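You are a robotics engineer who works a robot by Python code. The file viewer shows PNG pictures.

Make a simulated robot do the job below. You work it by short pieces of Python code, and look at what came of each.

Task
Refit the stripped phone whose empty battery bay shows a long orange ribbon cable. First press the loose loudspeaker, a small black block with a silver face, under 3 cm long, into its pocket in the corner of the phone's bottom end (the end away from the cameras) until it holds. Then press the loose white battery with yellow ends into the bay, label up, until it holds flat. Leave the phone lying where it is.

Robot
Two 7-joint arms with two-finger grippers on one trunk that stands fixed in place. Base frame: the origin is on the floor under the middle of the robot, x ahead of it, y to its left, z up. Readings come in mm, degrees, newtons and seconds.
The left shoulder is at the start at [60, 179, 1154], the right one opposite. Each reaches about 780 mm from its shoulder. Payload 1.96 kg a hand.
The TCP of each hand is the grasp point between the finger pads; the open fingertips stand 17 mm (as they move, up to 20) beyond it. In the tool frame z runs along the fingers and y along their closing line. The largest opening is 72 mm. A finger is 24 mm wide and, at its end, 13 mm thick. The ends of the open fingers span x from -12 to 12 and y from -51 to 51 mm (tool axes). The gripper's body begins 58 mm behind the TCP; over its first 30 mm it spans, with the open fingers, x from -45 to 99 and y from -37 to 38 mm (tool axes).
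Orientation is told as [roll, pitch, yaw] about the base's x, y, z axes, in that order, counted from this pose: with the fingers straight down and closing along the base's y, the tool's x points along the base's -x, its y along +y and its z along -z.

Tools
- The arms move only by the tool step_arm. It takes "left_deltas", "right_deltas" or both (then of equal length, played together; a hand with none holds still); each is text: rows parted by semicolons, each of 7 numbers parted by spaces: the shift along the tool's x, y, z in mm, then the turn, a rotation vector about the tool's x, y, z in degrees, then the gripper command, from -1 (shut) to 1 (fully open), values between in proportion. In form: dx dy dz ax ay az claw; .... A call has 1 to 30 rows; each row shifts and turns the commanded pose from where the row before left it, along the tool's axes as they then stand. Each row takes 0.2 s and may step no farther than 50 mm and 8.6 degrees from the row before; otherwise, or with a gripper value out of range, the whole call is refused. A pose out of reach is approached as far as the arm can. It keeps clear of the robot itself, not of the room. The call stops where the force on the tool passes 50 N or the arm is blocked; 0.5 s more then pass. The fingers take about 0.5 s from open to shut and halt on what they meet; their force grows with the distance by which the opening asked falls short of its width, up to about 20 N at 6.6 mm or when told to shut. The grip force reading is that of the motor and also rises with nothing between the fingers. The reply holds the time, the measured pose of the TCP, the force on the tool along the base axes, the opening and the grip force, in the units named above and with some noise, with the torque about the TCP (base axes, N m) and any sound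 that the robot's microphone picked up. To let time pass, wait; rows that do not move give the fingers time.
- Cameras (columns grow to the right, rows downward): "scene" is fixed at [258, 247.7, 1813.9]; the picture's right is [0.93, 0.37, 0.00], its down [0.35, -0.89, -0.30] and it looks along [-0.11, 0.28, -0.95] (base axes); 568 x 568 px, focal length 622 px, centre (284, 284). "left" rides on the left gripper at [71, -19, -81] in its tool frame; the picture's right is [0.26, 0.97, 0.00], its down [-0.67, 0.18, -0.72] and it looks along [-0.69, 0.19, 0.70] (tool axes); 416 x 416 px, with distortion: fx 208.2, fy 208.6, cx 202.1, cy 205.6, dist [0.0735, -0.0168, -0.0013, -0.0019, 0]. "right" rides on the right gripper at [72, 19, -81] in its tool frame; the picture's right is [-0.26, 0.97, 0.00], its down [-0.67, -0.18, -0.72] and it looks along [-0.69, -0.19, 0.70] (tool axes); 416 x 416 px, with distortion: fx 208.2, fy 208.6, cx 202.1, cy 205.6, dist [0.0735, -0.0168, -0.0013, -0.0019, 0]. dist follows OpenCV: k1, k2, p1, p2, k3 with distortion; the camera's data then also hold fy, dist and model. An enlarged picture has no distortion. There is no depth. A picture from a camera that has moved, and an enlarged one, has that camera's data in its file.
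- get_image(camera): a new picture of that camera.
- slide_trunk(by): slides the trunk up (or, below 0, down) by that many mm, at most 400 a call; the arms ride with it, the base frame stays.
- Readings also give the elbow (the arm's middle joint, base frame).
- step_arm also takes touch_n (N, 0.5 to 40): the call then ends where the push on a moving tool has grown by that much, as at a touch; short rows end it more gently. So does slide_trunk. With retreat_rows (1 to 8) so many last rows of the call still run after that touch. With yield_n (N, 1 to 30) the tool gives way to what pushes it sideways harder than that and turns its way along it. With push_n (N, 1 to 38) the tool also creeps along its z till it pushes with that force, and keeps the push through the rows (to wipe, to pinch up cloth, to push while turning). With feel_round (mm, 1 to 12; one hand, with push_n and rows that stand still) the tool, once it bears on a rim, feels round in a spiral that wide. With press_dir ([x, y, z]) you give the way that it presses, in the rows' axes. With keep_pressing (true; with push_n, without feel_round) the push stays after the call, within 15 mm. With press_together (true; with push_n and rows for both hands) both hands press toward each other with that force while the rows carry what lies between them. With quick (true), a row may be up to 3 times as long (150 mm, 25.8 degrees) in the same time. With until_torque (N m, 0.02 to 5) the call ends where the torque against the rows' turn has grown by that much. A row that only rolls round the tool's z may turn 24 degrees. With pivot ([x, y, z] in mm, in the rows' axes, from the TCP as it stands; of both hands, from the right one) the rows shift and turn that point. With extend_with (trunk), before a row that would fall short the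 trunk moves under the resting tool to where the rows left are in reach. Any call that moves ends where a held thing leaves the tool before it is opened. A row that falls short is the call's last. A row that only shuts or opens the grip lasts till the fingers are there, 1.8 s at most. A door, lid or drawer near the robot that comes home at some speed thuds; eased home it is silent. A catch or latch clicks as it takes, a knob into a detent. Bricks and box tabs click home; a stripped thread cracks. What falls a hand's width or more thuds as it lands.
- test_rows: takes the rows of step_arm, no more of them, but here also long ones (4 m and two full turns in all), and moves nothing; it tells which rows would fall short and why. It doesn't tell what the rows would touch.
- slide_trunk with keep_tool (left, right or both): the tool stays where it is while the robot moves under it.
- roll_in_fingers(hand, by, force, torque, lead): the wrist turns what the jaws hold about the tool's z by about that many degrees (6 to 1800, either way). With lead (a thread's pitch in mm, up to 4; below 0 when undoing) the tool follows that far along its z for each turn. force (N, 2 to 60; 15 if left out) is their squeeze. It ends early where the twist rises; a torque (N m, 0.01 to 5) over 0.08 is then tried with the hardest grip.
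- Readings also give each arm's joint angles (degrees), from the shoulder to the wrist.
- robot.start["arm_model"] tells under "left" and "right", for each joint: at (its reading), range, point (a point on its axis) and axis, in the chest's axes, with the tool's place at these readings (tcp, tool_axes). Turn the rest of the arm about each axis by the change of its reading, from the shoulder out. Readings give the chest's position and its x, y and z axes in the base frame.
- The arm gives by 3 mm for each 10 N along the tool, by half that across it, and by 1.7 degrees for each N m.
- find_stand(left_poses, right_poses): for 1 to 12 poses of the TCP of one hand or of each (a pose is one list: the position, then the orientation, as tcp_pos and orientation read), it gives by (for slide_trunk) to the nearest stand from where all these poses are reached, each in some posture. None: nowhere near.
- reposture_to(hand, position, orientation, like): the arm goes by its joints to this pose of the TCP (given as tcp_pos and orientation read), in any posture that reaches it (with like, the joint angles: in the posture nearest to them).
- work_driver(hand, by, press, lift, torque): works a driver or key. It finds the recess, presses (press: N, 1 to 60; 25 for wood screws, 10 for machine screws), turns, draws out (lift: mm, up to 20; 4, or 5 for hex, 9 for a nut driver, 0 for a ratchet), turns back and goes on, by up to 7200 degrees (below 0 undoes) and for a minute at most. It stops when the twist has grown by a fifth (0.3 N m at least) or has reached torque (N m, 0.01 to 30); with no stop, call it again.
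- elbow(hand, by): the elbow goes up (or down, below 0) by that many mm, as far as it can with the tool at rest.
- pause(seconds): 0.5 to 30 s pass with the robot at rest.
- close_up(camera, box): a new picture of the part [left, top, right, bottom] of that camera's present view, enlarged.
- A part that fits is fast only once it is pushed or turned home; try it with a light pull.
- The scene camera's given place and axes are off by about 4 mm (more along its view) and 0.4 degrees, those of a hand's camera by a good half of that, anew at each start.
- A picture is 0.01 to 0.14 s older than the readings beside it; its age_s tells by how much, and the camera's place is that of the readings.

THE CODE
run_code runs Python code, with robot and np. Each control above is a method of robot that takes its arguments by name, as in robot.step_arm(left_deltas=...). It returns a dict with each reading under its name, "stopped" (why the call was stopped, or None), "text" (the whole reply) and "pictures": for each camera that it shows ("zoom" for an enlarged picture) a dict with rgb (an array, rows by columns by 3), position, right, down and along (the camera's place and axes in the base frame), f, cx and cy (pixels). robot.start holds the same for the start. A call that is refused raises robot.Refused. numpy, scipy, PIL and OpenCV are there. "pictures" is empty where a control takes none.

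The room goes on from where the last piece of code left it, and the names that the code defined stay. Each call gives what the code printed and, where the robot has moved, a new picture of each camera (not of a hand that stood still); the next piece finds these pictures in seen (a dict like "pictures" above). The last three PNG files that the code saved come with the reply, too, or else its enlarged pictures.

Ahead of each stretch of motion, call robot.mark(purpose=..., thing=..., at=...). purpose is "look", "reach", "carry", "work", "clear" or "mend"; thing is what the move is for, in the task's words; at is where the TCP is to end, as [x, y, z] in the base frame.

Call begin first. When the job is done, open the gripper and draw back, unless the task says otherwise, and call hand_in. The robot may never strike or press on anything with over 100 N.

Request:
begin()

```text
The code runs in /workdir/runs/start0.
t: 0.0
left_tcp_pos: [317.2, 441.3, 988.8]
left_orientation: [0.0, 0.1, 0.1]
left_force: [0.1, 0.2, -0.7]
left_moment: [0.01, 0.02, 0.01]
left_width: 71.8
left_grip_force: 0.1
left_joint angles: [49.6, 22.1, 4.3, 116.6, -2.5, 41.4, -43.7]
left_elbow: [148.1, 278.1, 1386.9]
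right_tcp_pos: [463.6, 10.8, 1021.4]
right_orientation: [-0.1, 0.2, 0.0]
right_force: [0.1, 0.0, -0.9]
right_moment: [0.01, -0.02, 0.03]
right_width: 71.9
right_grip_force: 0.0
right_joint angles: [-32.9, 31.8, -10.0, 94.6, 6.5, 54.2, 20.6]
right_elbow: [207.9, -90.2, 1365.5]
trunk travel left (down, up): [-699.0, 291.0]
chest position: [1.2, 2.3, 1154.1]
chest axes: [[1.0, 0.0004, -0.0015], [-0.0004, 1.0, -0.0013], [0.0015, 0.0013, 1.0]]
at 0 s; pictures: scene, right, left
```

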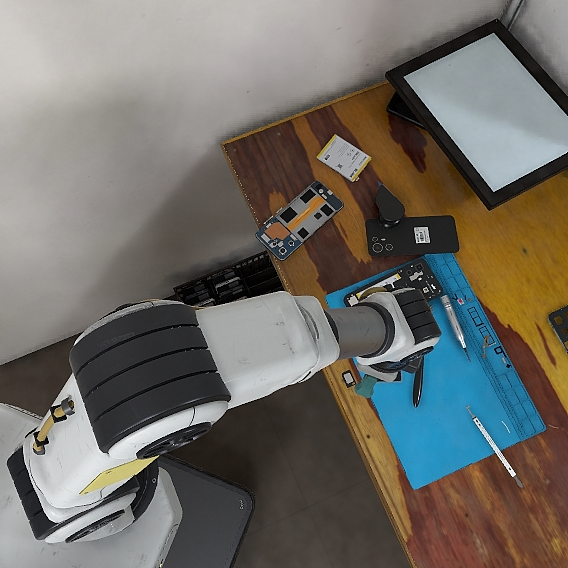

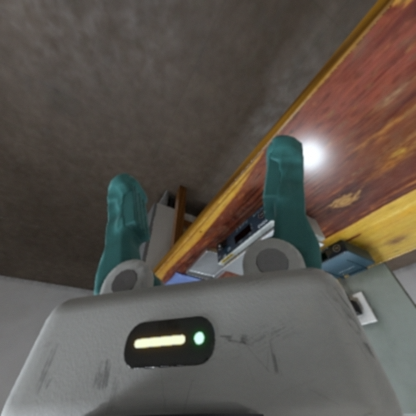

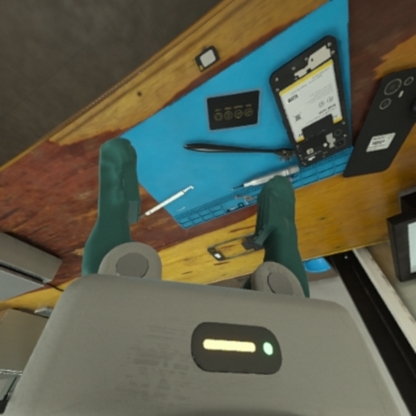

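```python
from PIL import Image
import pickle
print(robot.start.keys())
for k,v in robot.start['pictures'].items():
    print(k,{a:b for a,b in v.items() if a!='rgb'})
print(robot.start['arm_model'])
z1=robot.close_up(camera='scene',box=[245,170,355,280])
z2=robot.close_up(camera='scene',box=[295,110,390,205])
z3=robot.close_up(camera='left',box=[172,25,242,95])
for z in (z1,z2,z3):
    print(z['text']); print({a:b for a,b in z['pictures']['zoom'].items() if a!='rgb'}, z['pictures']['zoom']['rgb'].shape)
```

```text
dict_keys(['stopped', 'text', 't', 'left_tcp_pos', 'left_orientation', 'left_force', 'left_moment', 'left_width', 'left_grip_force', 'left_joint angles', 'left_elbow', 'right_tcp_pos', 'right_orientation', 'right_force', 'right_moment', 'right_width', 'right_grip_force', 'right_joint angles', 'right_elbow', 'trunk travel left (down, up)', 'chest position', 'chest axes', 'pictures', 'arm_model'])
scene {'position': array([ 258. ,  247.7, 1813.9]), 'right': array([0.929 , 0.3701, 0.    ]), 'down': array([ 0.3527, -0.8853, -0.303 ]), 'along': array([-0.1121,  0.2815, -0.953 ]), 'f': 621.7, 'cx': 284.0, 'cy': 284.0, 'age_s': 0.013}
right {'position': array([ 390.9,   30.9, 1101.9]), 'right': array([ 0.26  ,  0.9657, -0.0017]), 'down': array([ 0.6763, -0.1809,  0.714 ]), 'along': array([ 0.6892, -0.1868, -0.7001]), 'f': 208.2, 'cx': 202.1, 'cy': 205.6, 'fy': 208.6, 'dist': array([ 0.0735, -0.0168, -0.0013, -0.0019,  0.    ]), 'model': 'radial', 'age_s': 0.032}
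left {'position': array([ 245.1,  423.1, 1069.5]), 'right': array([-0.2629,  0.9648,  0.    ]), 'down': array([0.6739, 0.1835, 0.7157]), 'along': array([ 0.6905,  0.1881, -0.6984]), 'f': 208.2, 'cx': 202.1, 'cy': 205.6, 'fy': 208.6, 'dist': array([ 0.0735, -0.0168, -0.0013, -0.0019,  0.    ]), 'model': 'radial', 'age_s': 0.013}
{'left': {'at': [49.56, 22.09, 4.32, 116.56, -2.48, 41.36, -43.66], 'range': [[-129.0, 129.0], [-18.0, 155.0], [-147.0, 147.0], [2.0, 147.0], [-164.0, 164.0], [-115.0, 55.0], [-172.0, 172.0]], 'point': [[58.4, 177.1, -99.3], [58.2, 177.0, 0.7], [77.9, 200.1, 75.8], [146.4, 276.6, 238.1], [212.1, 341.4, 186.1], [314.2, 439.0, 26.7], [314.3, 439.1, -43.3]], 'axis': [[-0.0015, -0.0013, 1.0], [-0.761, 0.6487, -0.0003], [-0.2425, -0.285, -0.9273], [-0.7136, 0.7, -0.0285], [-0.4794, -0.4583, 0.7484], [-0.6908, 0.7231, 0.0003], [-0.0022, -0.0025, 1.0]], 'slides': [False, False, False, False, False, False, False], 'tcp': [314.6, 439.4, -161.3], 'tool_axes': [[-1.0, -0.0005, -0.0022], [-0.0005, 1.0, 0.0025], [0.0022, 0.0025, -1.0]]}, 'right': {'at': [-32.9, 31.77, -9.99, 94.6, 6.49, 54.16, 20.56], 'range': [[-129.0, 129.0], [-18.0, 155.0], [-147.0, 147.0], [2.0, 147.0], [-164.0, 164.0], [-115.0, 55.0], [-172.0, 172.0]], 'point': [[58.4, -180.0, -99.8], [58.2, -180.1, 0.2], [93.9, -157.0, 69.2], [204.8, -92.5, 212.1], [298.3, -53.2, 181.6], [460.1, 7.7, 57.4], [460.3, 7.9, -12.6]], 'axis': [[0.0015, 0.0013, -1.0], [-0.5432, 0.8396, 0.0003], [0.4408, 0.2849, 0.8512], [-0.411, 0.9071, -0.0907], [0.7601, 0.286, -0.5835], [-0.3515, 0.9362, 0.001], [0.002, 0.0018, -1.0]], 'slides': [False, False, False, False, False, False, False], 'tcp': [460.5, 8.1, -130.6], 'tool_axes': [[-1.0, -0.0003, -0.002], [-0.0003, 1.0, 0.0018], [0.002, 0.0018, -1.0]]}}
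5.16 times; it has an f, cx and cy of its own
{'position': array([ 258. ,  247.7, 1813.9]), 'right': array([0.929 , 0.3701, 0.    ]), 'down': array([ 0.3527, -0.8853, -0.303 ]), 'along': array([-0.1121,  0.2815, -0.953 ]), 'f': 3210.0, 'cx': 201.4, 'cy': 588.7, 'age_s': 0.013} (568, 568, 3)
5.98 times; it has an f, cx and cy of its own
{'position': array([ 258. ,  247.7, 1813.9]), 'right': array([0.929 , 0.3701, 0.    ]), 'down': array([ 0.3527, -0.8853, -0.303 ]), 'along': array([-0.1121,  0.2815, -0.953 ]), 'f': 3716.9, 'cx': -65.8, 'cy': 1040.3, 'age_s': 0.013} (568, 568, 3)
6.07 times; it has an f, cx and cy of its own
{'position': array([ 245.1,  423.1, 1069.5]), 'right': array([-0.2629,  0.9648,  0.    ]), 'down': array([0.6739, 0.1835, 0.7157]), 'along': array([ 0.6905,  0.1881, -0.6984]), 'f': 1263.2, 'cx': 178.1, 'cy': 1058.5, 'age_s': 0.013} (416, 416, 3)
at 0 s; pictures: 002_zoom.png, 003_zoom.png, 004_zoom.png
```

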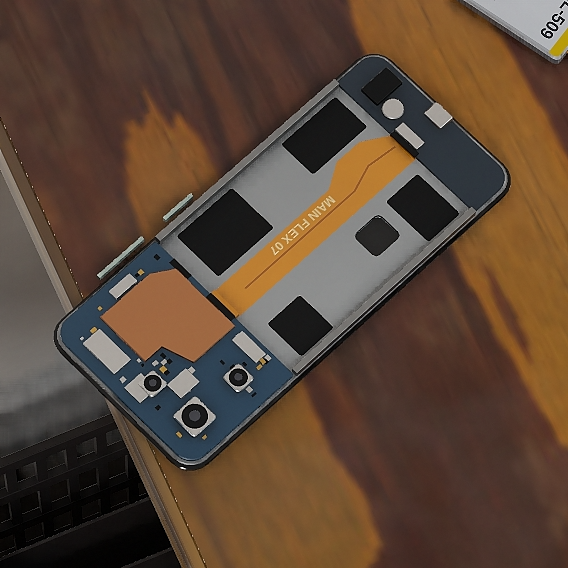

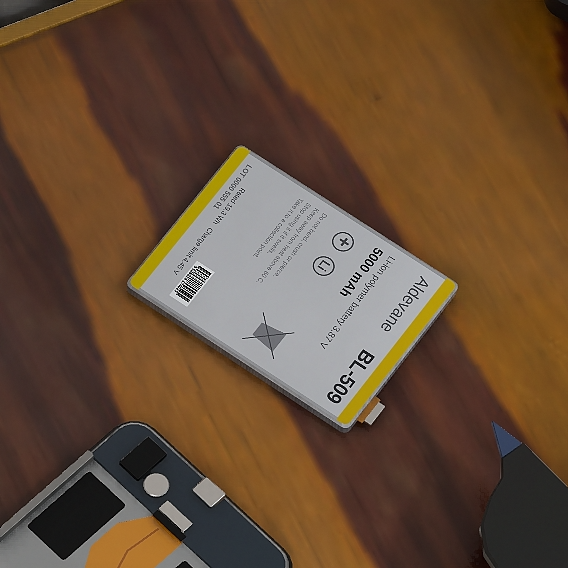

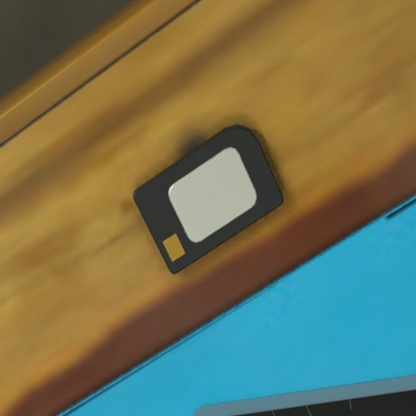

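```python
import cv2
from scipy.spatial.transform import Rotation as Rot
Z={}
Z['phone']=z1['pictures']['zoom'];Z['bat']=z2['pictures']['zoom'];Z['spkL']=z3['pictures']['zoom']
def zoom(cam,box,name=None,scale=None):
    p=robot.close_up(camera=cam,box=list(map(float,box)))['pictures']['zoom']
    if name: Z[name]=p
    return p
def save(p,fn,s=1,crop=None):
    im=p['rgb'] if isinstance(p,dict) else p
    if crop: im=im[crop[1]:crop[3],crop[0]:crop[2]]
    if s!=1: im=cv2.resize(im,None,fx=s,fy=s,interpolation=cv2.INTER_CUBIC)
    Image.fromarray(im).save(fn)
def ray(p,u,v):
    if 'dist' in p:
        K=np.array([[p['f'],0,p['cx']],[0,p.get('fy',p['f']),p['cy']],[0,0,1]])
        x,y=cv2.undistortPoints(np.array([[[u,v]]],float),K,np.array(p['dist']))[0,0]
    else:
        x=(u-p['cx'])/p['f'];y=(v-p['cy'])/p.get('fy',p['f'])
    d=p['along']+x*p['right']+y*p['down']
    return np.array(p['position'],float),d/np.linalg.norm(d)
def onz(p,u,v,z):
    o,d=ray(p,u,v);return o+d*(z-o[2])/d[2]
def proj(p,P):
    q=np.array(P,float)-p['position']
    M=np.linalg.inv(np.array([p['right'],p['down'],p['along']]).T)
    c=M@q;x=c[0]/c[2];y=c[1]/c[2]
    if 'dist' in p:
        k1,k2,p1,p2,k3=p['dist'];r2=x*x+y*y;f=1+k1*r2+k2*r2*r2+k3*r2**3
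        x,y=x*f+2*p1*x*y+p2*(r2+2*x*x),y*f+p1*(r2+2*y*y)+2*p2*x*y
    return np.array([p['cx']+p['f']*x,p['cy']+p.get('fy',p['f'])*y])
def tri(obs):
    A=np.zeros((3,3));b=np.zeros(3);rs=[]
    for p,u,v in obs:
        o,d=ray(p,u,v);M=np.eye(3)-np.outer(d,d);A+=M;b+=M@o;rs.append((o,M))
    X=np.linalg.solve(A,b)
    return X,[np.linalg.norm(M@(X-o)) for o,M in rs]
np.set_printoptions(precision=2,suppress=True)
zoom('scene',[300,175,350,225],'pocket')
zoom('scene',[325,355,375,405],'spkS')
zoom('scene',[320,200,560,440],'mat')
```

```text
at 0 s; pictures: 005_zoom.png, 006_zoom.png, 007_zoom.png
```

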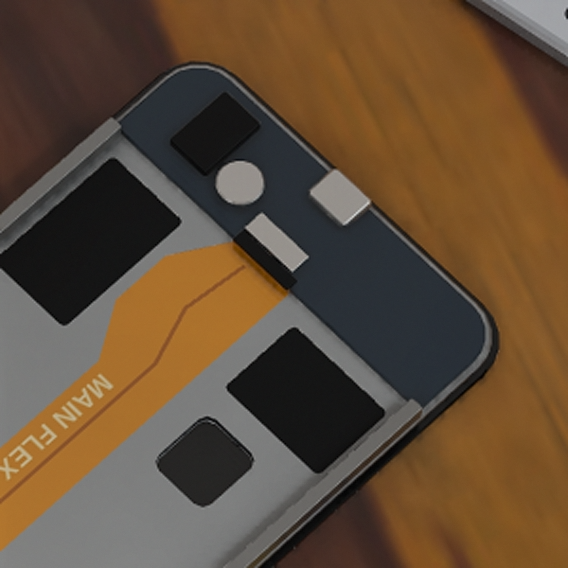

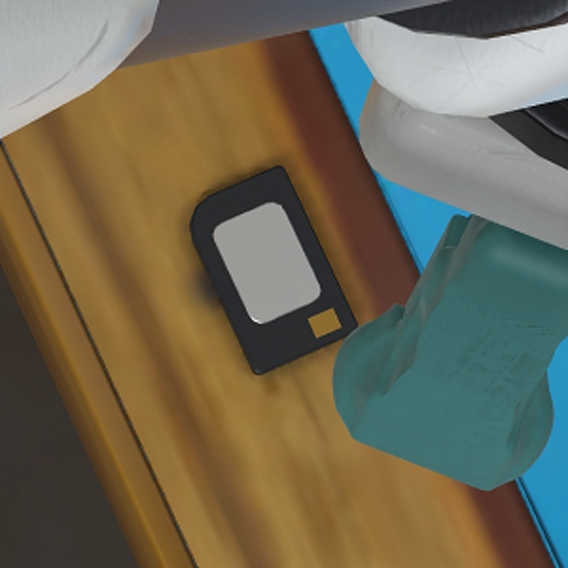

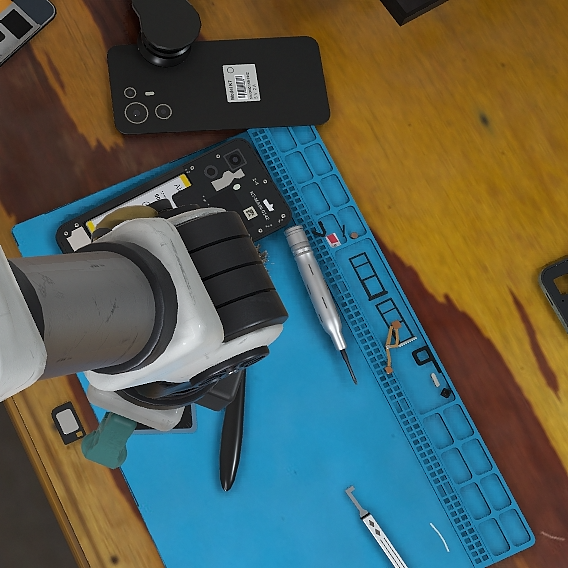

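```python
S=Z['spkS'];L=Z['spkL']
for n,a,b in [('a',(281,166),(283,200)),('b',(357,326),(173,274)),('c',(257,374),(134,192)),('gold',(324,323),(174,248)),('sil',(266,263),(212,195))]:
    print(n,*tri([(S,*a),(L,*b)]))
zoom('left',[260,20,416,176],'L2')
zoom('scene',[245,170,355,280],'phone')
save(Z['phone'],'a.png',2)
im=Z['pocket']['rgb'].astype(float)
save(np.clip((im-10)*3,0,255).astype(np.uint8),'b.png',2)
save(Z['L2'],'c.png',2)
```

```text
a [295.12 455.94 781.71] [np.float64(2.280534741537679), np.float64(2.280534741537726)]
b [313.97 439.15 775.38] [np.float64(2.423315380114575), np.float64(2.423315380114445)]
c [303.55 428.41 767.29] [np.float64(2.6657983823621816), np.float64(2.665798382362151)]
gold [309.56 438.1  774.27] [np.float64(2.630229501754249), np.float64(2.630229501754094)]
sil [298.61 442.92 775.66] [np.float64(2.5980990008279123), np.float64(2.598099000828022)]
at 0 s; pictures: a.png, b.png, c.png
```

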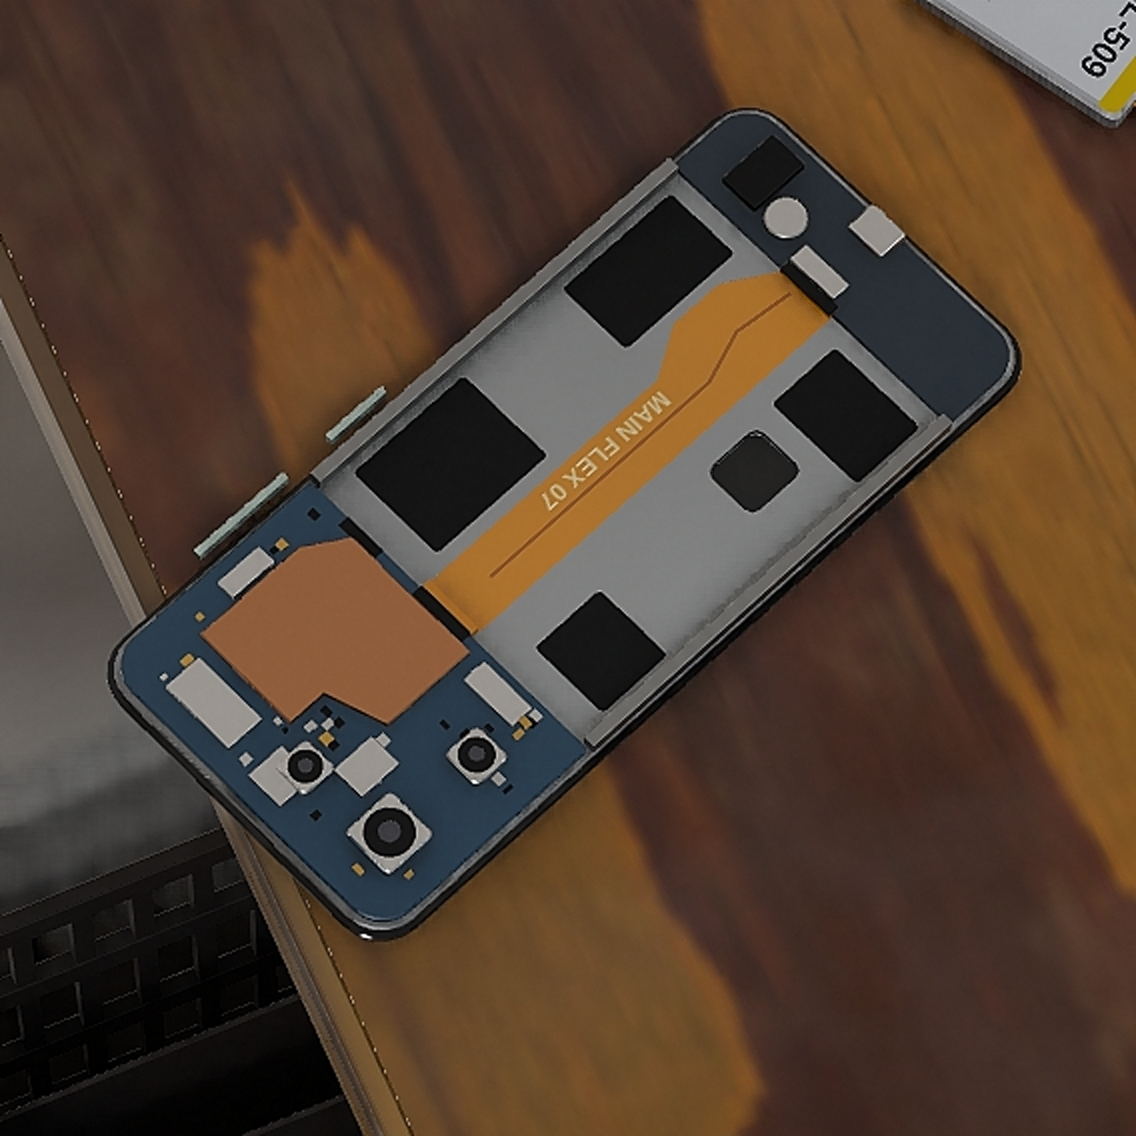

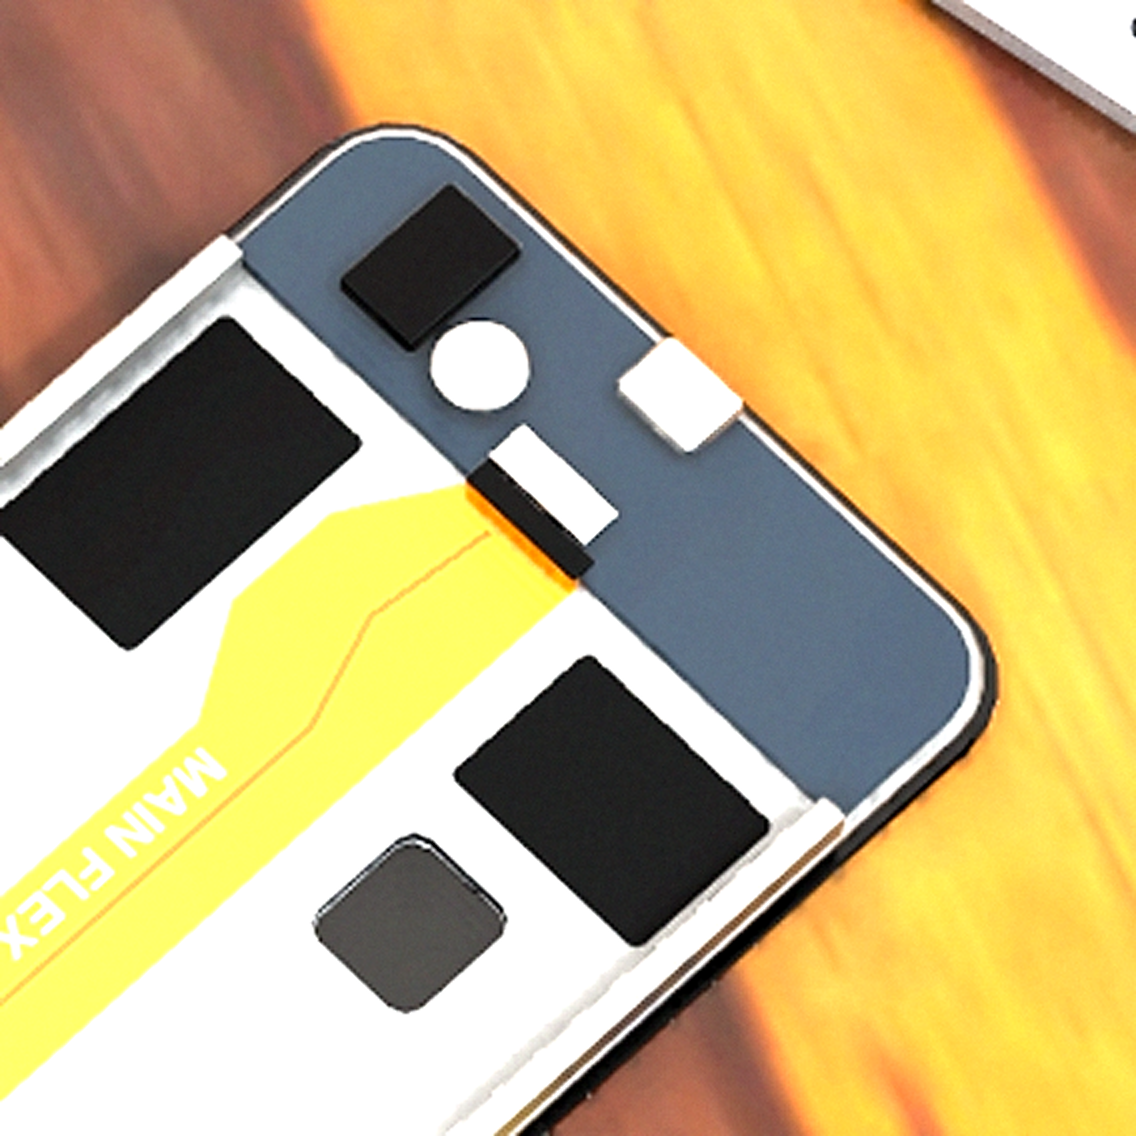

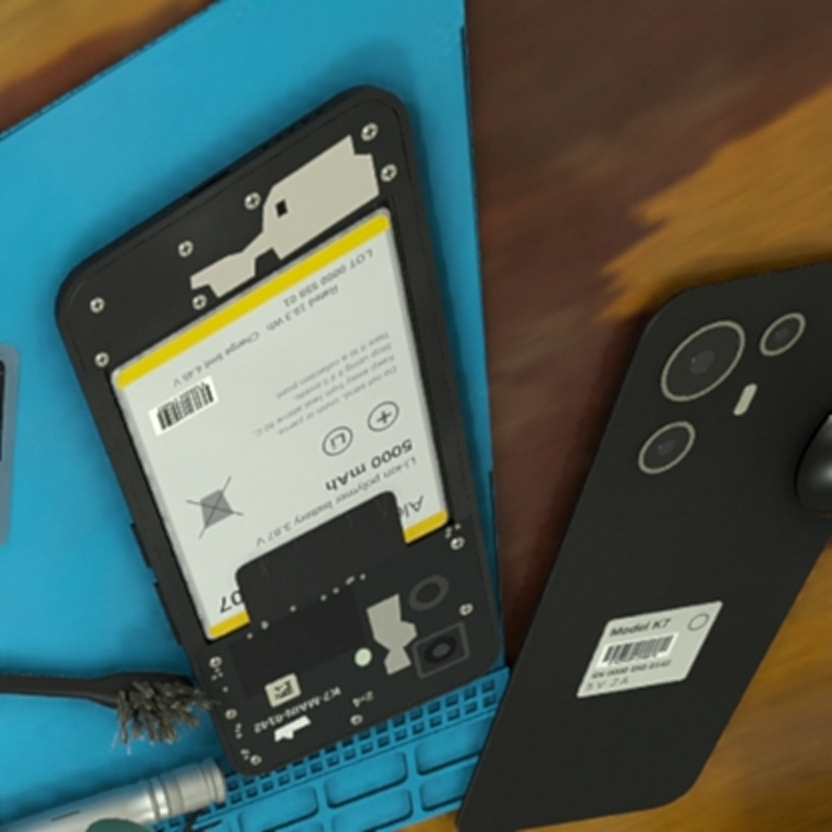

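```python
zoom('scene',[360,190,465,295],'cover')
zoom('scene',[440,390,540,490],'tool')
zoom('left',[135,160,215,240],'toolL')
```

```text
at 0 s; pictures: 010_zoom.png, 011_zoom.png, 012_zoom.png
```

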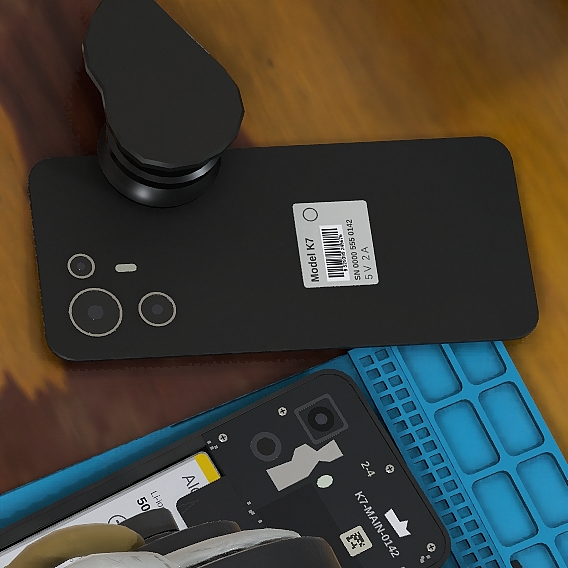

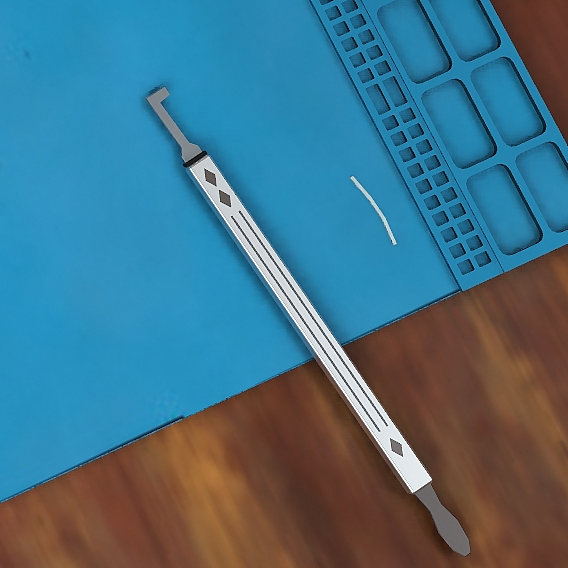

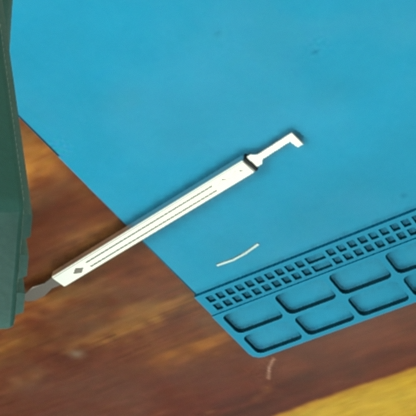

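```python
C=Z['cover'];L2=Z['L2'];T=Z['tool'];TL=Z['toolL']
pairs=[('lens',(C,96,312),(L2,702/2,362/2)),('lens2',(C,157,309),(L2,666/2,448/2)),('lens3',(C,81,265),(L2,782/2,334/2)),('circ',(C,310,214),(L2,698/2,622/2)),
('dot',(C,325,481),(L2,363/2,657/2)),('scr1',(T,353,178),(TL,258,245)),('scr2',(T,394,244),(TL,217,266)),('dia',(T,397,447),(TL,78,270.5)),('corner',(T,461,290),(TL,195,296))]
for n,a,b in pairs: print(n,*tri([a,b]))
for z in (770,780,790):
    print(z,'spk',[onz(S,*q,z) for q in [(281,166),(357,326),(257,374)]], [onz(L,*q,z) for q in [(283,200),(173,274),(134,192)]])
P=Z['phone']
for q in [(680,172),(935,422),(583,738),(320,484),(880,230)]:
    print(q,onz(P,q[0]/2,q[1]/2,785))
B=Z['bat']
for q in [(243,145),(459,285),(347,427),(125,285)]:
    print(q,onz(B,*q,785))
```

```text
lens [269.67 681.8  768.44] [np.float64(3.499958738560218), np.float64(3.4999587385602497)]
lens2 [288.   689.52 769.64] [np.float64(3.434962709411205), np.float64(3.4349627094111725)]
lens3 [259.78 697.37 765.25] [np.float64(3.7283530461225625), np.float64(3.7283530461225354)]
circ [324.85 742.31 765.68] [np.float64(3.510145803353165), np.float64(3.5101458033533084)]
dot [356.15 649.38 777.31] [np.float64(2.323290854692906), np.float64(2.323290854693058)]
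scr1 [557.51 469.99 767.54] [np.float64(0.8975884608659302), np.float64(0.897588460865972)]
scr2 [573.49 456.25 768.  ] [np.float64(0.9728193445775689), np.float64(0.9728193445775306)]
dia [588.95 401.85 769.77] [np.float64(1.0559674717836767), np.float64(1.0559674717837249)]
corner [595.06 450.86 767.34] [np.float64(0.8385630337304739), np.float64(0.8385630337304614)]
770 spk [array([294.43, 456.24, 770.  ]), array([312.93, 438.05, 770.  ]), array([301.63, 425.95, 770.  ])] [array([298.35, 459.38, 770.  ]), array([316.65, 441.51, 770.  ]), array([304.89, 430.29, 770.  ])]
780 spk [array([294.08, 454.24, 780.  ]), array([312.4 , 436.23, 780.  ]), array([301.21, 424.24, 780.  ])] [array([296.58, 458.17, 780.  ]), array([314.26, 440.89, 780.  ]), array([302.89, 430.05, 780.  ])]
790 spk [array([293.73, 452.24, 790.  ]), array([311.88, 434.41, 790.  ]), array([300.79, 422.54, 790.  ])] [array([294.8 , 456.95, 790.  ]), array([311.87, 440.28, 790.  ]), array([300.89, 429.81, 790.  ])]
(680, 172) [113.45 743.23 785.  ]
(935, 422) [172.1  714.68 785.  ]
(583, 738) [136.42 636.72 785.  ]
(320, 484) [ 76.68 663.99 785.  ]
(880, 230) [150.28 745.74 785.  ]
(243, 145) [117.84 862.1  785.  ]
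(459, 285) [197.28 840.57 785.  ]
(347, 427) [181.52 781.72 785.  ]
(125, 285) [100.93 802.18 785.  ]
at 0 s; pictures: none, as the robot has not moved
```

```python
from scipy.optimize import least_squares
AM=robot.start['arm_model']['left']
q0=np.array(AM['at']);RNG=np.array(AM['range']);PT=np.array(AM['point']);AX=np.array(AM['axis']);AX/=np.linalg.norm(AX,axis=1)[:,None]
TCP0=np.array(AM['tcp']);R0m=np.array(AM['tool_axes']).T
CH=np.array(robot.start['chest position']);CHR=np.array(robot.start['chest axes']).T
print(CH+CHR@TCP0, robot.start['left_tcp_pos'])
def rodr(a,t):
    K=np.array([[0,-a[2],a[1]],[a[2],0,-a[0]],[-a[1],a[0],0]]);return np.eye(3)+np.sin(t)*K+(1-np.cos(t))*K@K
def fk(q,dz=0,full=False):
    R=np.eye(3);t=np.zeros(3);pts=[]
    for i in range(7):
        pts.append(R@PT[i]+t)
        Ri=rodr(AX[i],np.radians(q[i]-q0[i]));ti=PT[i]-Ri@PT[i]
        t=R@ti+t;R=R@Ri
    c=CH+[0,0,dz-3.5]
    p=c+CHR@(R@TCP0+t);Rt=CHR@R@R0m
    if full: return p,Rt,[c+CHR@x for x in pts]
    return p,Rt
RB=np.diag([-1.,1,-1])
def R_of(o): return Rot.from_euler('xyz',o,degrees=True).as_matrix()@RB
def o_of(R): return Rot.from_matrix(R@RB).as_euler('xyz',degrees=True)
def ik(p,R,dz,qi,w=0.0,m=3):
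    def f(q):
        pp,RR=fk(q,dz);return np.r_[pp-p,200*Rot.from_matrix(RR@R.T).as_rotvec(),w*(q-qi)]
    lo=RNG[:,0]+m;hi=RNG[:,1]-m
    r=least_squares(f,np.clip(qi,lo+.01,hi-.01),bounds=(lo,hi),max_nfev=60)
    return r.x,np.linalg.norm(r.fun[:6])
rng=np.random.default_rng(0)
def sols(p,o,dz,n=14):
    out=[]
    for i in range(n):
        qi=rng.uniform(RNG[:,0],RNG[:,1]);qi[0]=70;qi[1]=70;qi[3]=50
        q,e=ik(np.array(p,float),R_of(o),dz,qi)
        if e<0.5: out.append(q)
    return sorted(out,key=lambda q:q[2])
import time
t=time.time()
for name,p,o in [('place-25',[166,733,788],[0,0,-25]),('place155',[166,733,788],[0,0,155]),('batV',[150,831,785],[0,0,-15]),('batT',[150,831,788],[0,30,-90])]:
    print(name,robot.find_stand(left_poses=[p+o])['text'])
    for dz in (-150,):
        for q in sols(p,o,dz): print('  ',dz,q.round(0),fk(q,dz,True)[2][3].round(0))
print(time.time()-t)
```

```text
[315.38 441.62 991.76] [317.2, 441.3, 988.8]
place-25 by: None
   -150 [  56.   85.  -72.   46. -107.  -81.   56.] [ 184.  421. 1015.]
   -150 [  56.   85.  -72.   46. -107.  -81.   56.] [ 184.  421. 1015.]
   -150 [  67.   71.  -31.   46. -148.  -69.   65.] [ 148.  430. 1060.]
   -150 [  67.   71.  -30.   46. -149.  -69.   65.] [ 147.  430. 1060.]
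   -150 [ 98.  77.  52.  46. 127. -74.  93.] [  48.  448. 1041.]
   -150 [102.  83.  68.  46. 111. -80.  96.] [  36.  450. 1021.]
place155 by: None
   -150 [  66.   72.  -33.   46. -147.  -69. -115.] [ 150.  429. 1059.]
   -150 [ 99.  78.  54.  46. 125. -75. -87.] [  47.  448. 1039.]
   -150 [100.  80.  61.  46. 118. -77. -85.] [  40.  449. 1030.]
   -150 [101.  81.  63.  46. 116. -78. -85.] [  39.  449. 1027.]
   -150 [101.  82.  65.  46. 113. -79. -85.] [  37.  449. 1025.]
   -150 [103.  86.  76.  46. 103. -82. -83.] [  32.  450. 1010.]
   -150 [104.  92.  89.  46.  89. -88. -83.] [ 29. 449. 990.]
batV by: None
batT by: None
   -150 [  67.  114. -143.   44.  -33.  -72.   -2.] [142. 424. 915.]
   -150 [ 59.  86. -68.  44.  78.  49. 167.] [ 171.  428. 1005.]
   -150 [ 61.  82. -57.  44.  66.  45. 169.] [ 164.  430. 1019.]
   -150 [ 61.  82. -56.  44.  64.  44. 169.] [ 163.  430. 1020.]
   -150 [  62.   81.  -54.   44. -118.  -44.  -11.] [ 162.  430. 1023.]
   -150 [  63.   80.  -51.   44. -122.  -43.  -10.] [ 159.  431. 1026.]
   -150 [  64.   79.  -47.   44. -126.  -42.   -9.] [ 156.  432. 1030.]
   -150 [  66.   77.  -41.   44. -133.  -40.   -7.] [ 150.  434. 1035.]
   -150 [  66.   77.  -39.   44. -136.  -39.   -6.] [ 148.  434. 1038.]
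   -150 [ 84.  72.   9.  44. 160. -36.  19.] [  91.  445. 1052.]
   -150 [ 85.  72.  11.  44. 157. -36.  21.] [  88.  445. 1052.]
   -150 [ 88.  73.  18.  44. 148. -37.  24.] [  80.  446. 1050.]
   -150 [ 91.  74.  26.  44. 138. -39.  27.] [  71.  447. 1046.]
   -150 [102.  85.  64.  44.  95. -51.  36.] [  34.  450. 1010.]
2.1815011501312256
at 0 s; pictures: scene
```

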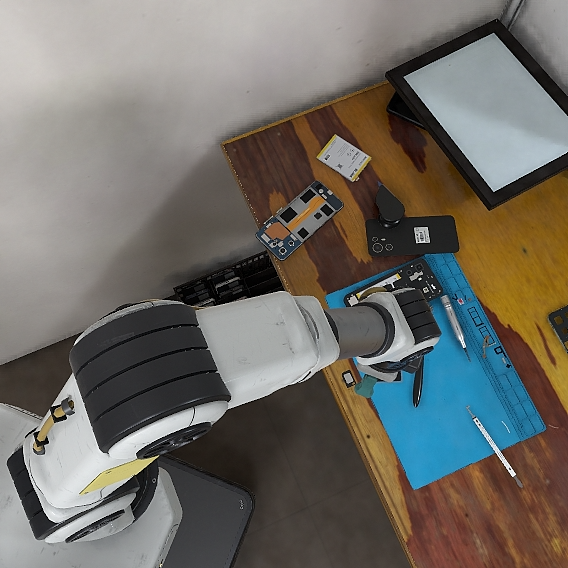

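```python
def fs(p,o): 
    r=robot.find_stand(left_poses=[list(map(float,p))+list(map(float,o))]);return r['text']
print(fs([301,444,785],[0,0,-45]),fs([301,444,785],[0,0,135]))
for d in (480,500,520,540,560):
    p=[60+d*np.cos(np.radians(79)),179+d*np.sin(np.radians(79)),788]
    print(d,[fs(p,[0,0,y]) for y in (-115,-25,65,155)])
for t in (5,10,15,20,30):
    print('spk',t,fs([166,733,788],[0,-t,65]),fs([166,733,788],[0,t,-115]))
for t in (25,30,35,40,45):
    print('bat',t,fs([150,831,788],[0,-t,85]),fs([150,831,788],[0,t,-95]))
def rowto(p0,R0,p1,R1,c):
    d=R0.T@(np.array(p1)-p0);rv=Rot.from_matrix(R0.T@R1).as_rotvec(degrees=True)
    return ' '.join('%.3f'%x for x in [*d,*rv,c])
p0=np.array(robot.start['left_tcp_pos']);R0=R_of(robot.start['left_orientation'])
print(robot.test_rows(left_deltas=rowto(p0,R0,[166,733,788],R_of([0,0,-25]),1))['text'])
print(robot.test_rows(left_deltas=rowto(p0,R0,[166,733,788],R_of([0,-25,65]),1))['text'])
print(robot.test_rows(left_deltas=rowto(p0,R0,[150,831,788],R_of([0,-40,85]),1))['text'])
```

```text
by: 0.0 by: 0.0
480 ['by: -200.0', 'by: -200.0', 'by: -200.0', 'by: -200.0']
500 ['by: -200.0', 'by: -200.0', 'by: -200.0', 'by: -200.0']
520 ['by: -200.0', 'by: -200.0', 'by: -200.0', 'by: -200.0']
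540 ['by: -200.0', 'by: -200.0', 'by: -200.0', 'by: -200.0']
560 ['by: None', 'by: None', 'by: None', 'by: None']
spk 5 by: -200.0 by: -200.0
spk 10 by: -200.0 by: -200.0
spk 15 by: -200.0 by: -200.0
spk 20 by: -200.0 by: -200.0
spk 30 by: -200.0 by: -200.0
bat 25 by: None by: None
bat 30 by: None by: None
bat 35 by: -200.0 by: -200.0
bat 40 by: -200.0 by: -200.0
bat 45 by: -200.0 by: -200.0
left hand would fall short: row 1 (row 1: joint 6 at its end (1 is at the shoulder); short by 21.0 mm and 1.0 degrees; the last pose is in reach with the trunk moved by -50.0 mm; with extend_with the robot looks for a place from which the rows are in reach)
every row is in reach
every row is in reach
at 0 s; pictures: scene
```

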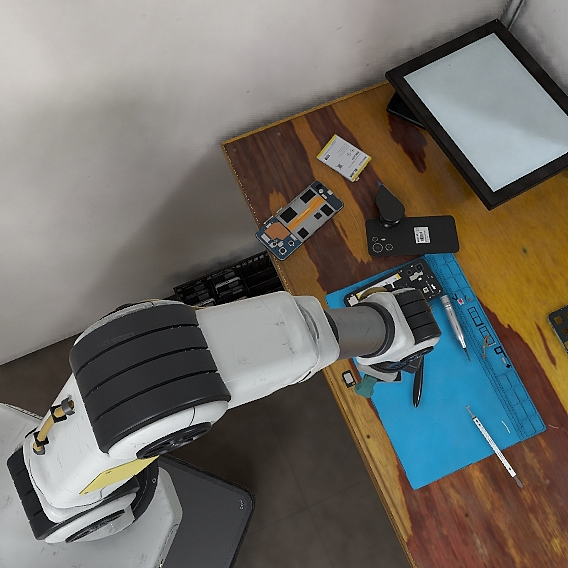

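```python
def ikj3(p,o,dz,j3,qi):
    R=R_of(o) if np.ndim(o)==1 else o
    def f(q):
        pp,RR=fk(q,dz);return np.r_[pp-p,200*Rot.from_matrix(RR@R.T).as_rotvec(),0.05*(q[2]-j3)]
    r=least_squares(f,qi,bounds=(RNG[:,0]+1,RNG[:,1]-1));return r.x,np.linalg.norm(r.fun[:6])
for j3 in (-20,-30,-45):
    print('j3',j3)
    for n,p,o,dz in [('pre',[302,445,990],[0,0,-45],0),('pick',[302,445,785],[0,0,-45],-150),('place',[166,733,790],[0,0,155],-150),('d0',[150,831,790],[0,35,-68],-150),('d1',[150,831,790],[0,35,-128],-150),('g',[150,831,785],[0,32,-80],-150),('bay',[124,692,790],[0,32,-115],-150)]:
        q,e=ikj3(np.array(p,float),o,dz,j3,np.array([60,50,j3,80,-140,-50,60 if n in('pre','pick') else (-100 if n=='place' else 0)],float))
        print('  ',n,q.round(0),round(e,2),fk(q,dz,True)[2][3].round(0))
qa,e=ikj3(np.array([302,445,990.]),[0,0,-45],0,-30,np.array([60,50,-30,80,-140,-50,60.]))
for s in np.linspace(0,1,9):
    p,R=fk(q0+(qa-q0)*s);print(p.round(0),o_of(R).round(0))
```

```text
j3 -20
   pre [  21.   23.  -30.  118. -163.  -42.   74.] 0.02 [ 179.  243. 1387.]
   pick [  29.   31.  -20.  118. -161.  -34.   73.] 0.0 [ 199.  272. 1215.]
   place [  71.   69.  -20.   46. -160.  -68. -111.] 0.0 [ 134.  432. 1067.]
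   d0 [  63.   78.  -37.   42. -163.  -38.   37.] 0.02 [ 161.  430. 1032.]
   d1 [  80.   75.  -20.   41. -125.  -44.  -62.] 0.0 [  94.  446. 1040.]
   g [  69.   74.  -26.   44. -163.  -35.   19.] 0.01 [ 142.  435. 1044.]
   bay [  71.   44.  -20.  101. -101.  -23.  -88.] 0.0 [ 118.  382. 1172.]
j3 -30
   pre [  21.   23.  -30.  118. -163.  -42.   74.] 0.0 [ 180.  243. 1387.]
   pick [  21.   33.  -30.  118. -152.  -36.   65.] 0.0 [ 216.  256. 1210.]
   place [  67.   71.  -30.   46. -150.  -69. -115.] 0.0 [ 147.  430. 1062.]
   d0 [  63.   78.  -37.   42. -163.  -38.   37.] 0.01 [ 161.  430. 1032.]
   d1 [  77.   76.  -30.   41. -114.  -47.  -65.] 0.0 [ 105.  445. 1036.]
   g [  67.   75.  -30.   44. -158.  -35.   17.] 0.0 [ 147.  434. 1041.]
   bay [ 63.  47. -30. 101. -94. -28. -90.] 0.0 [ 144.  380. 1164.]
j3 -45
   pre [   8.   28.  -45.  118. -152.  -45.   65.] 0.0 [ 202.  223. 1378.]
   pick [   8.   39.  -45.  118. -137.  -41.   54.] 0.0 [ 244.  229. 1195.]
   place [  62.   75.  -45.   46. -134.  -72. -119.] 0.0 [ 163.  426. 1050.]
   d0 [  61.   80.  -45.   42. -152.  -39.   33.] 0.0 [ 169.  427. 1025.]
   d1 [ 72.  80. -45.  41. -99. -52. -66.] 0.0 [ 120.  444. 1025.]
   g [  62.   79.  -45.   44. -138.  -38.    9.] 0.0 [ 162.  430. 1029.]
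   bay [ 51.  53. -45. 101. -85. -38. -90.] 0.0 [ 185.  375. 1142.]
[315. 442. 988.] [ 0. -0.  0.]
[314. 495. 994.] [16.  0. -1.]
[ 331.  533. 1009.] [29. -3. -7.]
[ 358.  548. 1023.] [ 37.  -7. -16.]
[ 384.  540. 1029.] [ 40. -10. -26.]
[ 397.  515. 1023.] [ 36. -12. -36.]
[ 389.  484. 1009.] [ 27. -12. -42.]
[355. 458. 995.] [ 14.  -9. -45.]
[302. 445. 990.] [  0.  -0. -45.]
at 0 s; pictures: none, as the robot has not moved
```

```python
LOG=[];ST={'r':robot.start}
def show(r):
    ST['r']=r
    print('t',r['t'],'stop',r['stopped'],'p',r['left_tcp_pos'],'o',r['left_orientation'],'F',r['left_force'],'M',r['left_moment'],'w',r['left_width'],'g',r['left_grip_force'],'q',r['left_joint angles'])
    ex=[l for l in r['text'].split('\n') if not l.startswith(('t:','left_','right_','chest','trunk'))]
    if ex: print('   ',ex)
    return r
qa,e=ikj3(np.array([302,445,995.]),[0,0,-45],0,-38,np.array([60,50,-30,80,-140,-50,60.]))
robot.mark(purpose='reach',thing='loudspeaker',at=[302,445,786])
r=show(robot.reposture_to(hand='left',position=[302,445,995],orientation=[0,0,-45],like=[float(x) for x in qa]))
print(r['text'])
Z['A0']=robot.get_image(camera='left')['pictures']['left']
```

```text
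t 4.0 stop None p [303.2, 444.7, 994.5] o [0.0, 0.0, -45.1] F [-0.5, 0.2, 0.5] M [-0.03, 0.0, 0.0] w 71.8 g 0.2 q [11.1, 25.4, -41.1, 118.5, -156.0, -44.2, 67.9]
t: 4.0
left_tcp_pos: [303.2, 444.7, 994.5]
left_orientation: [0.0, 0.0, -45.1]
left_force: [-0.5, 0.2, 0.5]
left_moment: [-0.03, 0.0, 0.0]
left_width: 71.8
left_grip_force: 0.2
left_joint angles: [11.1, 25.4, -41.1, 118.5, -156.0, -44.2, 67.9]
left_elbow: [193.6, 228.4, 1385.1]
right_tcp_pos: [463.4, 10.8, 1021.4]
right_orientation: [-0.2, 0.2, 0.0]
right_force: [-0.9, 0.0, -0.4]
right_moment: [0.0, 0.0, -0.02]
right_width: 71.9
right_grip_force: 0.1
right_joint angles: [-33.0, 31.8, -10.0, 94.5, 6.4, 54.3, 20.6]
right_elbow: [206.0, -90.4, 1367.5]
trunk travel left (down, up): [-699.0, 291.0]
chest position: [1.2, 2.2, 1154.0]
chest axes: [[1.0, 0.0, -0.0016], [0.0, 1.0, -0.0012], [0.0016, 0.0012, 1.0]]
at 4 s; pictures: scene, left
```

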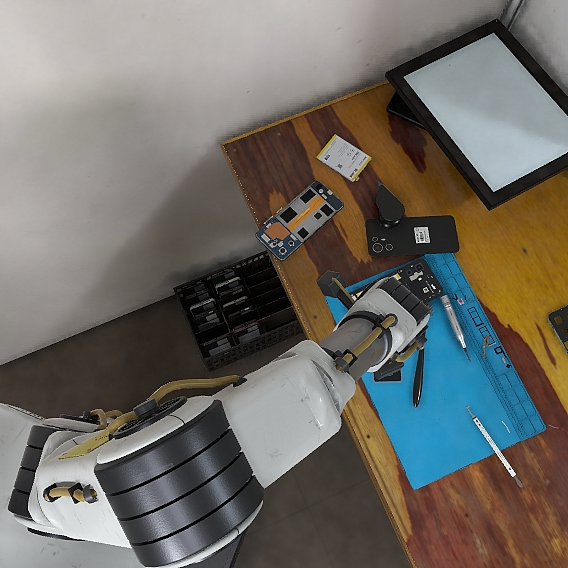

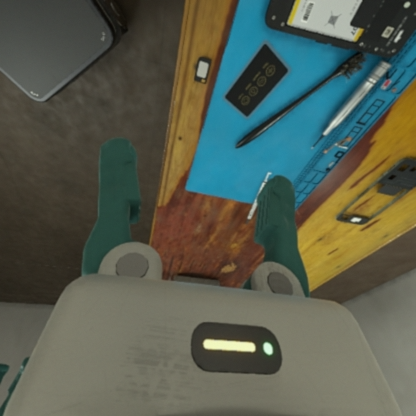

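```python
def zat(P,half,name,cam='left'):
    full=robot.get_image(camera=cam)['pictures'][cam];Z[name+'_full']=full
    u,v=proj(full,P);N=full['rgb'].shape[0]
    u=np.clip(u,half,N-half);v=np.clip(v,half,N-half)
    p=zoom(cam,[round(u-half),round(v-half),round(u-half)+2*half,round(v-half)+2*half],name)
    p['tcp']=np.array(ST['r']['left_tcp_pos']);p['o']=np.array(ST['r']['left_orientation'])
    return p
save(zat([301,445,768],30,'s1'),'a.png',2)
r=show(robot.slide_trunk(by=-155))
save(zat([301,445,768],35,'s2'),'b.png',2)
```

```text
t 6.5 stop None p [302.7, 444.3, 841.0] o [0.0, 0.0, -45.1] F [-0.2, 0.1, -0.6] M [-0.01, 0.0, 0.0] w 71.8 g 0.0 q [11.4, 25.3, -40.6, 118.5, -156.4, -44.1, 68.3]
at 6 s; pictures: scene, right, left, a.png, b.png
```

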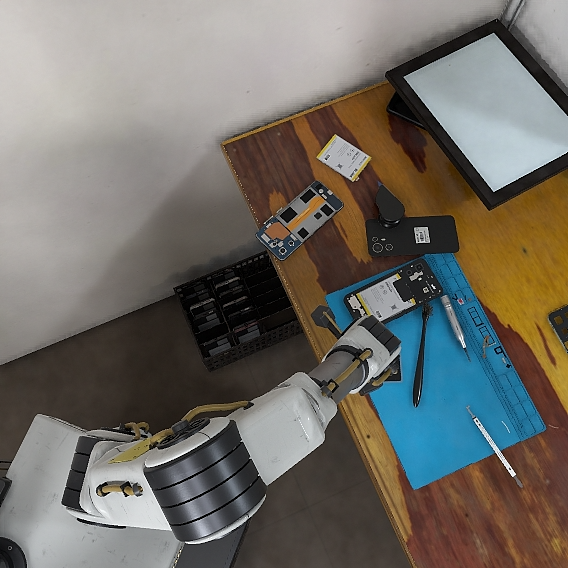

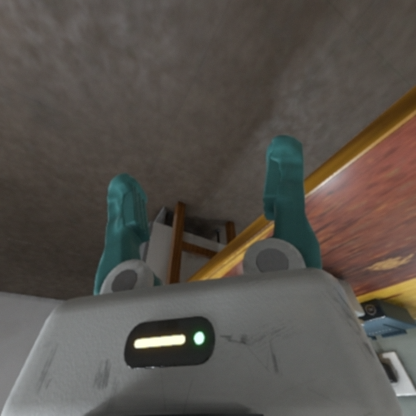

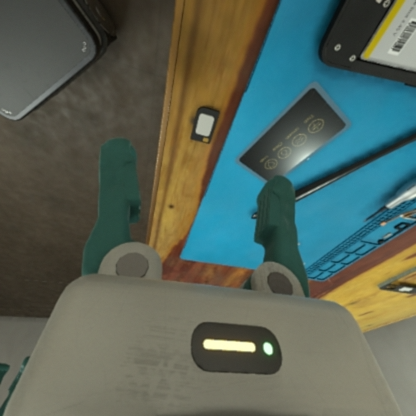

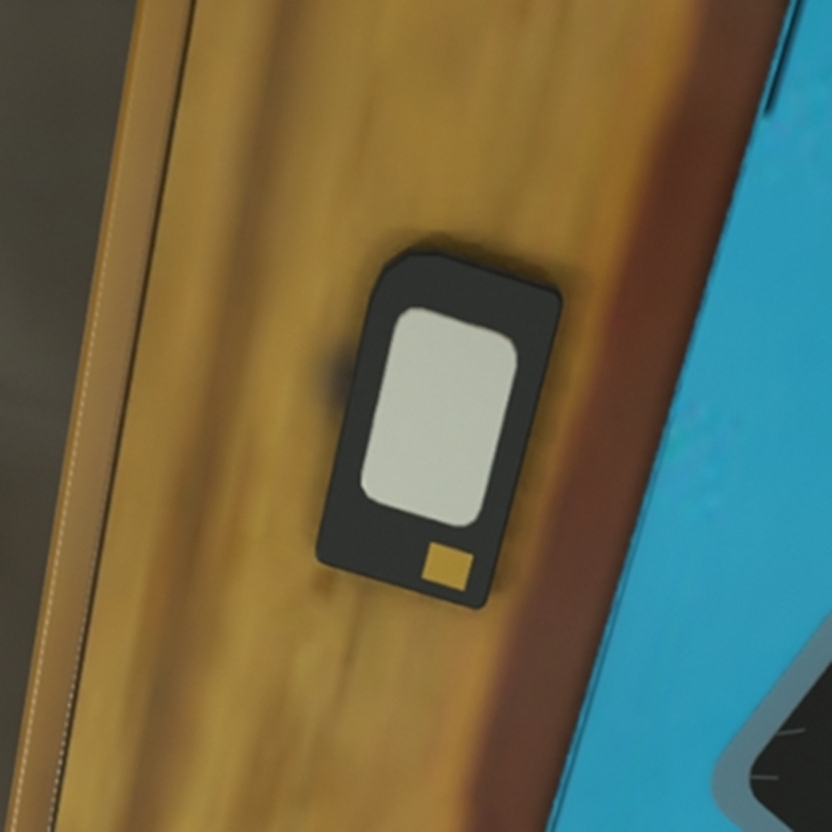

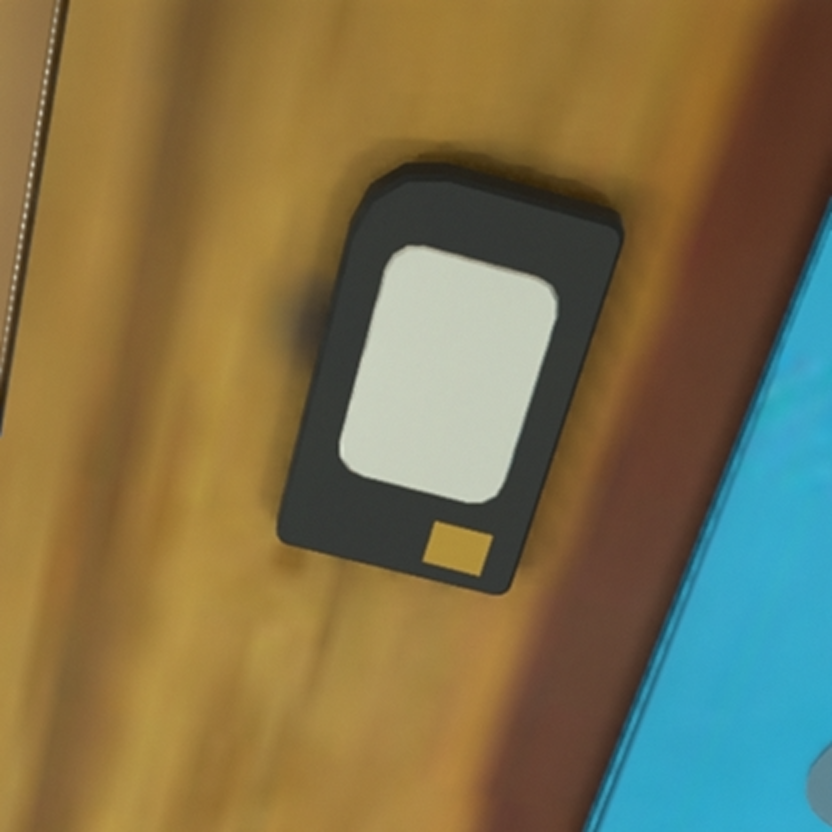

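```python
def blob(p,uv,tol=28):
    im=cv2.GaussianBlur(p['rgb'],(3,3),0).astype(float);u,v=int(uv[0]),int(uv[1])
    c=np.median(im[v-2:v+3,u-2:u+3].reshape(-1,3),0)
    m=(np.linalg.norm(im-c,axis=2)<tol).astype(np.uint8)
    n,l=cv2.connectedComponents(m,connectivity=4);ys,xs=np.nonzero(l==l[v,u]);return xs+.5,ys+.5
def onzv(p,xs,ys,z):
    d=p['along'][None]+((xs-p['cx'])/p['f'])[:,None]*p['right']+((ys-p['cy'])/p['f'])[:,None]*p['down']
    return p['position']+d*((z-p['position'][2])/d[:,2])[:,None]
def cen(p,uv,tol):
    xs,ys=blob(p,uv,tol);return xs.mean(),ys.mean()
g=[(L,*cen(L,(174,248),60)),(Z['s1'],*cen(Z['s1'],(224,283),60)),(Z['s2'],*cen(Z['s2'],(229,274),60))]
s=[(L,*cen(L,(212,195),110)),(Z['s1'],*cen(Z['s1'],(220,208),110)),(Z['s2'],*cen(Z['s2'],(224,187),110))]
for o in (g,s):
    print([x[1:] for x in o]);print(tri(o),tri(o[1:]),tri(o[:2]))
def ortho(p,c,ang,z,half=(25,25),res=0.05):
    # top view: image right = direction ang, image up = ang+90
    a=np.radians(ang);e1=np.array([np.cos(a),np.sin(a),0]);e2=np.array([-np.sin(a),np.cos(a),0])
    xs=np.arange(-half[0],half[0],res)+res/2;ys=-(np.arange(-half[1],half[1],res)+res/2)
    X,Y=np.meshgrid(xs,ys);Pw=np.array([c[0],c[1],z])+X[...,None]*e1+Y[...,None]*e2-p['position']
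    M=np.linalg.inv(np.array([p['right'],p['down'],p['along']]).T);C_=Pw@M.T
    x=C_[...,0]/C_[...,2];y=C_[...,1]/C_[...,2]
    if 'dist' in p:
        k1,k2,p1,p2,k3=p['dist'];r2=x*x+y*y;f=1+k1*r2+k2*r2*r2
        x,y=x*f+2*p1*x*y+p2*(r2+2*x*x),y*f+p1*(r2+2*y*y)+2*p2*x*y
    u=p['cx']+p['f']*x-.5;v=p['cy']+p.get('fy',p['f'])*y-.5
    return cv2.remap(p['rgb'],u.astype(np.float32),v.astype(np.float32),cv2.INTER_CUBIC)
def grid(im,half,res,step=5,gain=1):
    im=np.clip(im.astype(float)*gain,0,255).astype(np.uint8);ov=im.copy()
    for k in np.arange(-(half[0]//step)*step,half[0],step):
        x=int(round((k+half[0])/res));cv2.line(ov,(x,0),(x,im.shape[0]),(255,0,0) if k==0 else (0,255,255),1);cv2.putText(im,'%g'%k,(x+2,12),0,.4,(255,255,255),1)
    for k in np.arange(-(half[1]//step)*step,half[1],step):
        y=int(round((half[1]-k)/res));cv2.line(ov,(0,y),(im.shape[1],y),(255,0,0) if k==0 else (0,255,255),1);cv2.putText(im,'%g'%k,(2,y-2),0,.4,(255,255,255),1)
    return cv2.addWeighted(im,.72,ov,.28,0)
X,_=tri(s)
ims=[grid(ortho(p,[302,445],-45,X[2],(20,15),.05),(20,15),.05,gain=1.3) for p in (Z['s1'],Z['s2'])]
save(np.vstack(ims),'a.png')
```

```text
[(np.float64(173.98837209302326), np.float64(247.52906976744185)), (np.float64(223.78822055137846), np.float64(283.2142857142857)), (np.float64(228.85081967213114), np.float64(274.3344262295082))]
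(array([314.28, 440.74, 760.97]), [np.float64(0.3483171477823076), np.float64(0.5593245833662288), np.float64(0.3277104911722244)]) (array([315.52, 440.01, 757.83]), [np.float64(0.17673269515638718), np.float64(0.17673269515633627)]) (array([313.87, 440.89, 763.41]), [np.float64(0.3704570151635087), np.float64(0.3704570151634436)])
[(np.float64(212.86543742644173), np.float64(195.09356610435464)), (np.float64(219.36300016466328), np.float64(208.7792688951095)), (np.float64(223.5264761714457), np.float64(187.28349485463085))]
(array([303.27, 446.09, 760.34]), [np.float64(0.3173085172528414), np.float64(0.541769818408278), np.float64(0.33553332247314316)]) (array([304.48, 445.36, 756.71]), [np.float64(0.16743862798961195), np.float64(0.16743862798966055)]) (array([302.96, 446.19, 762.75]), [np.float64(0.34290708056747127), np.float64(0.34290708056753183)])
at 6 s; pictures: a.png
```

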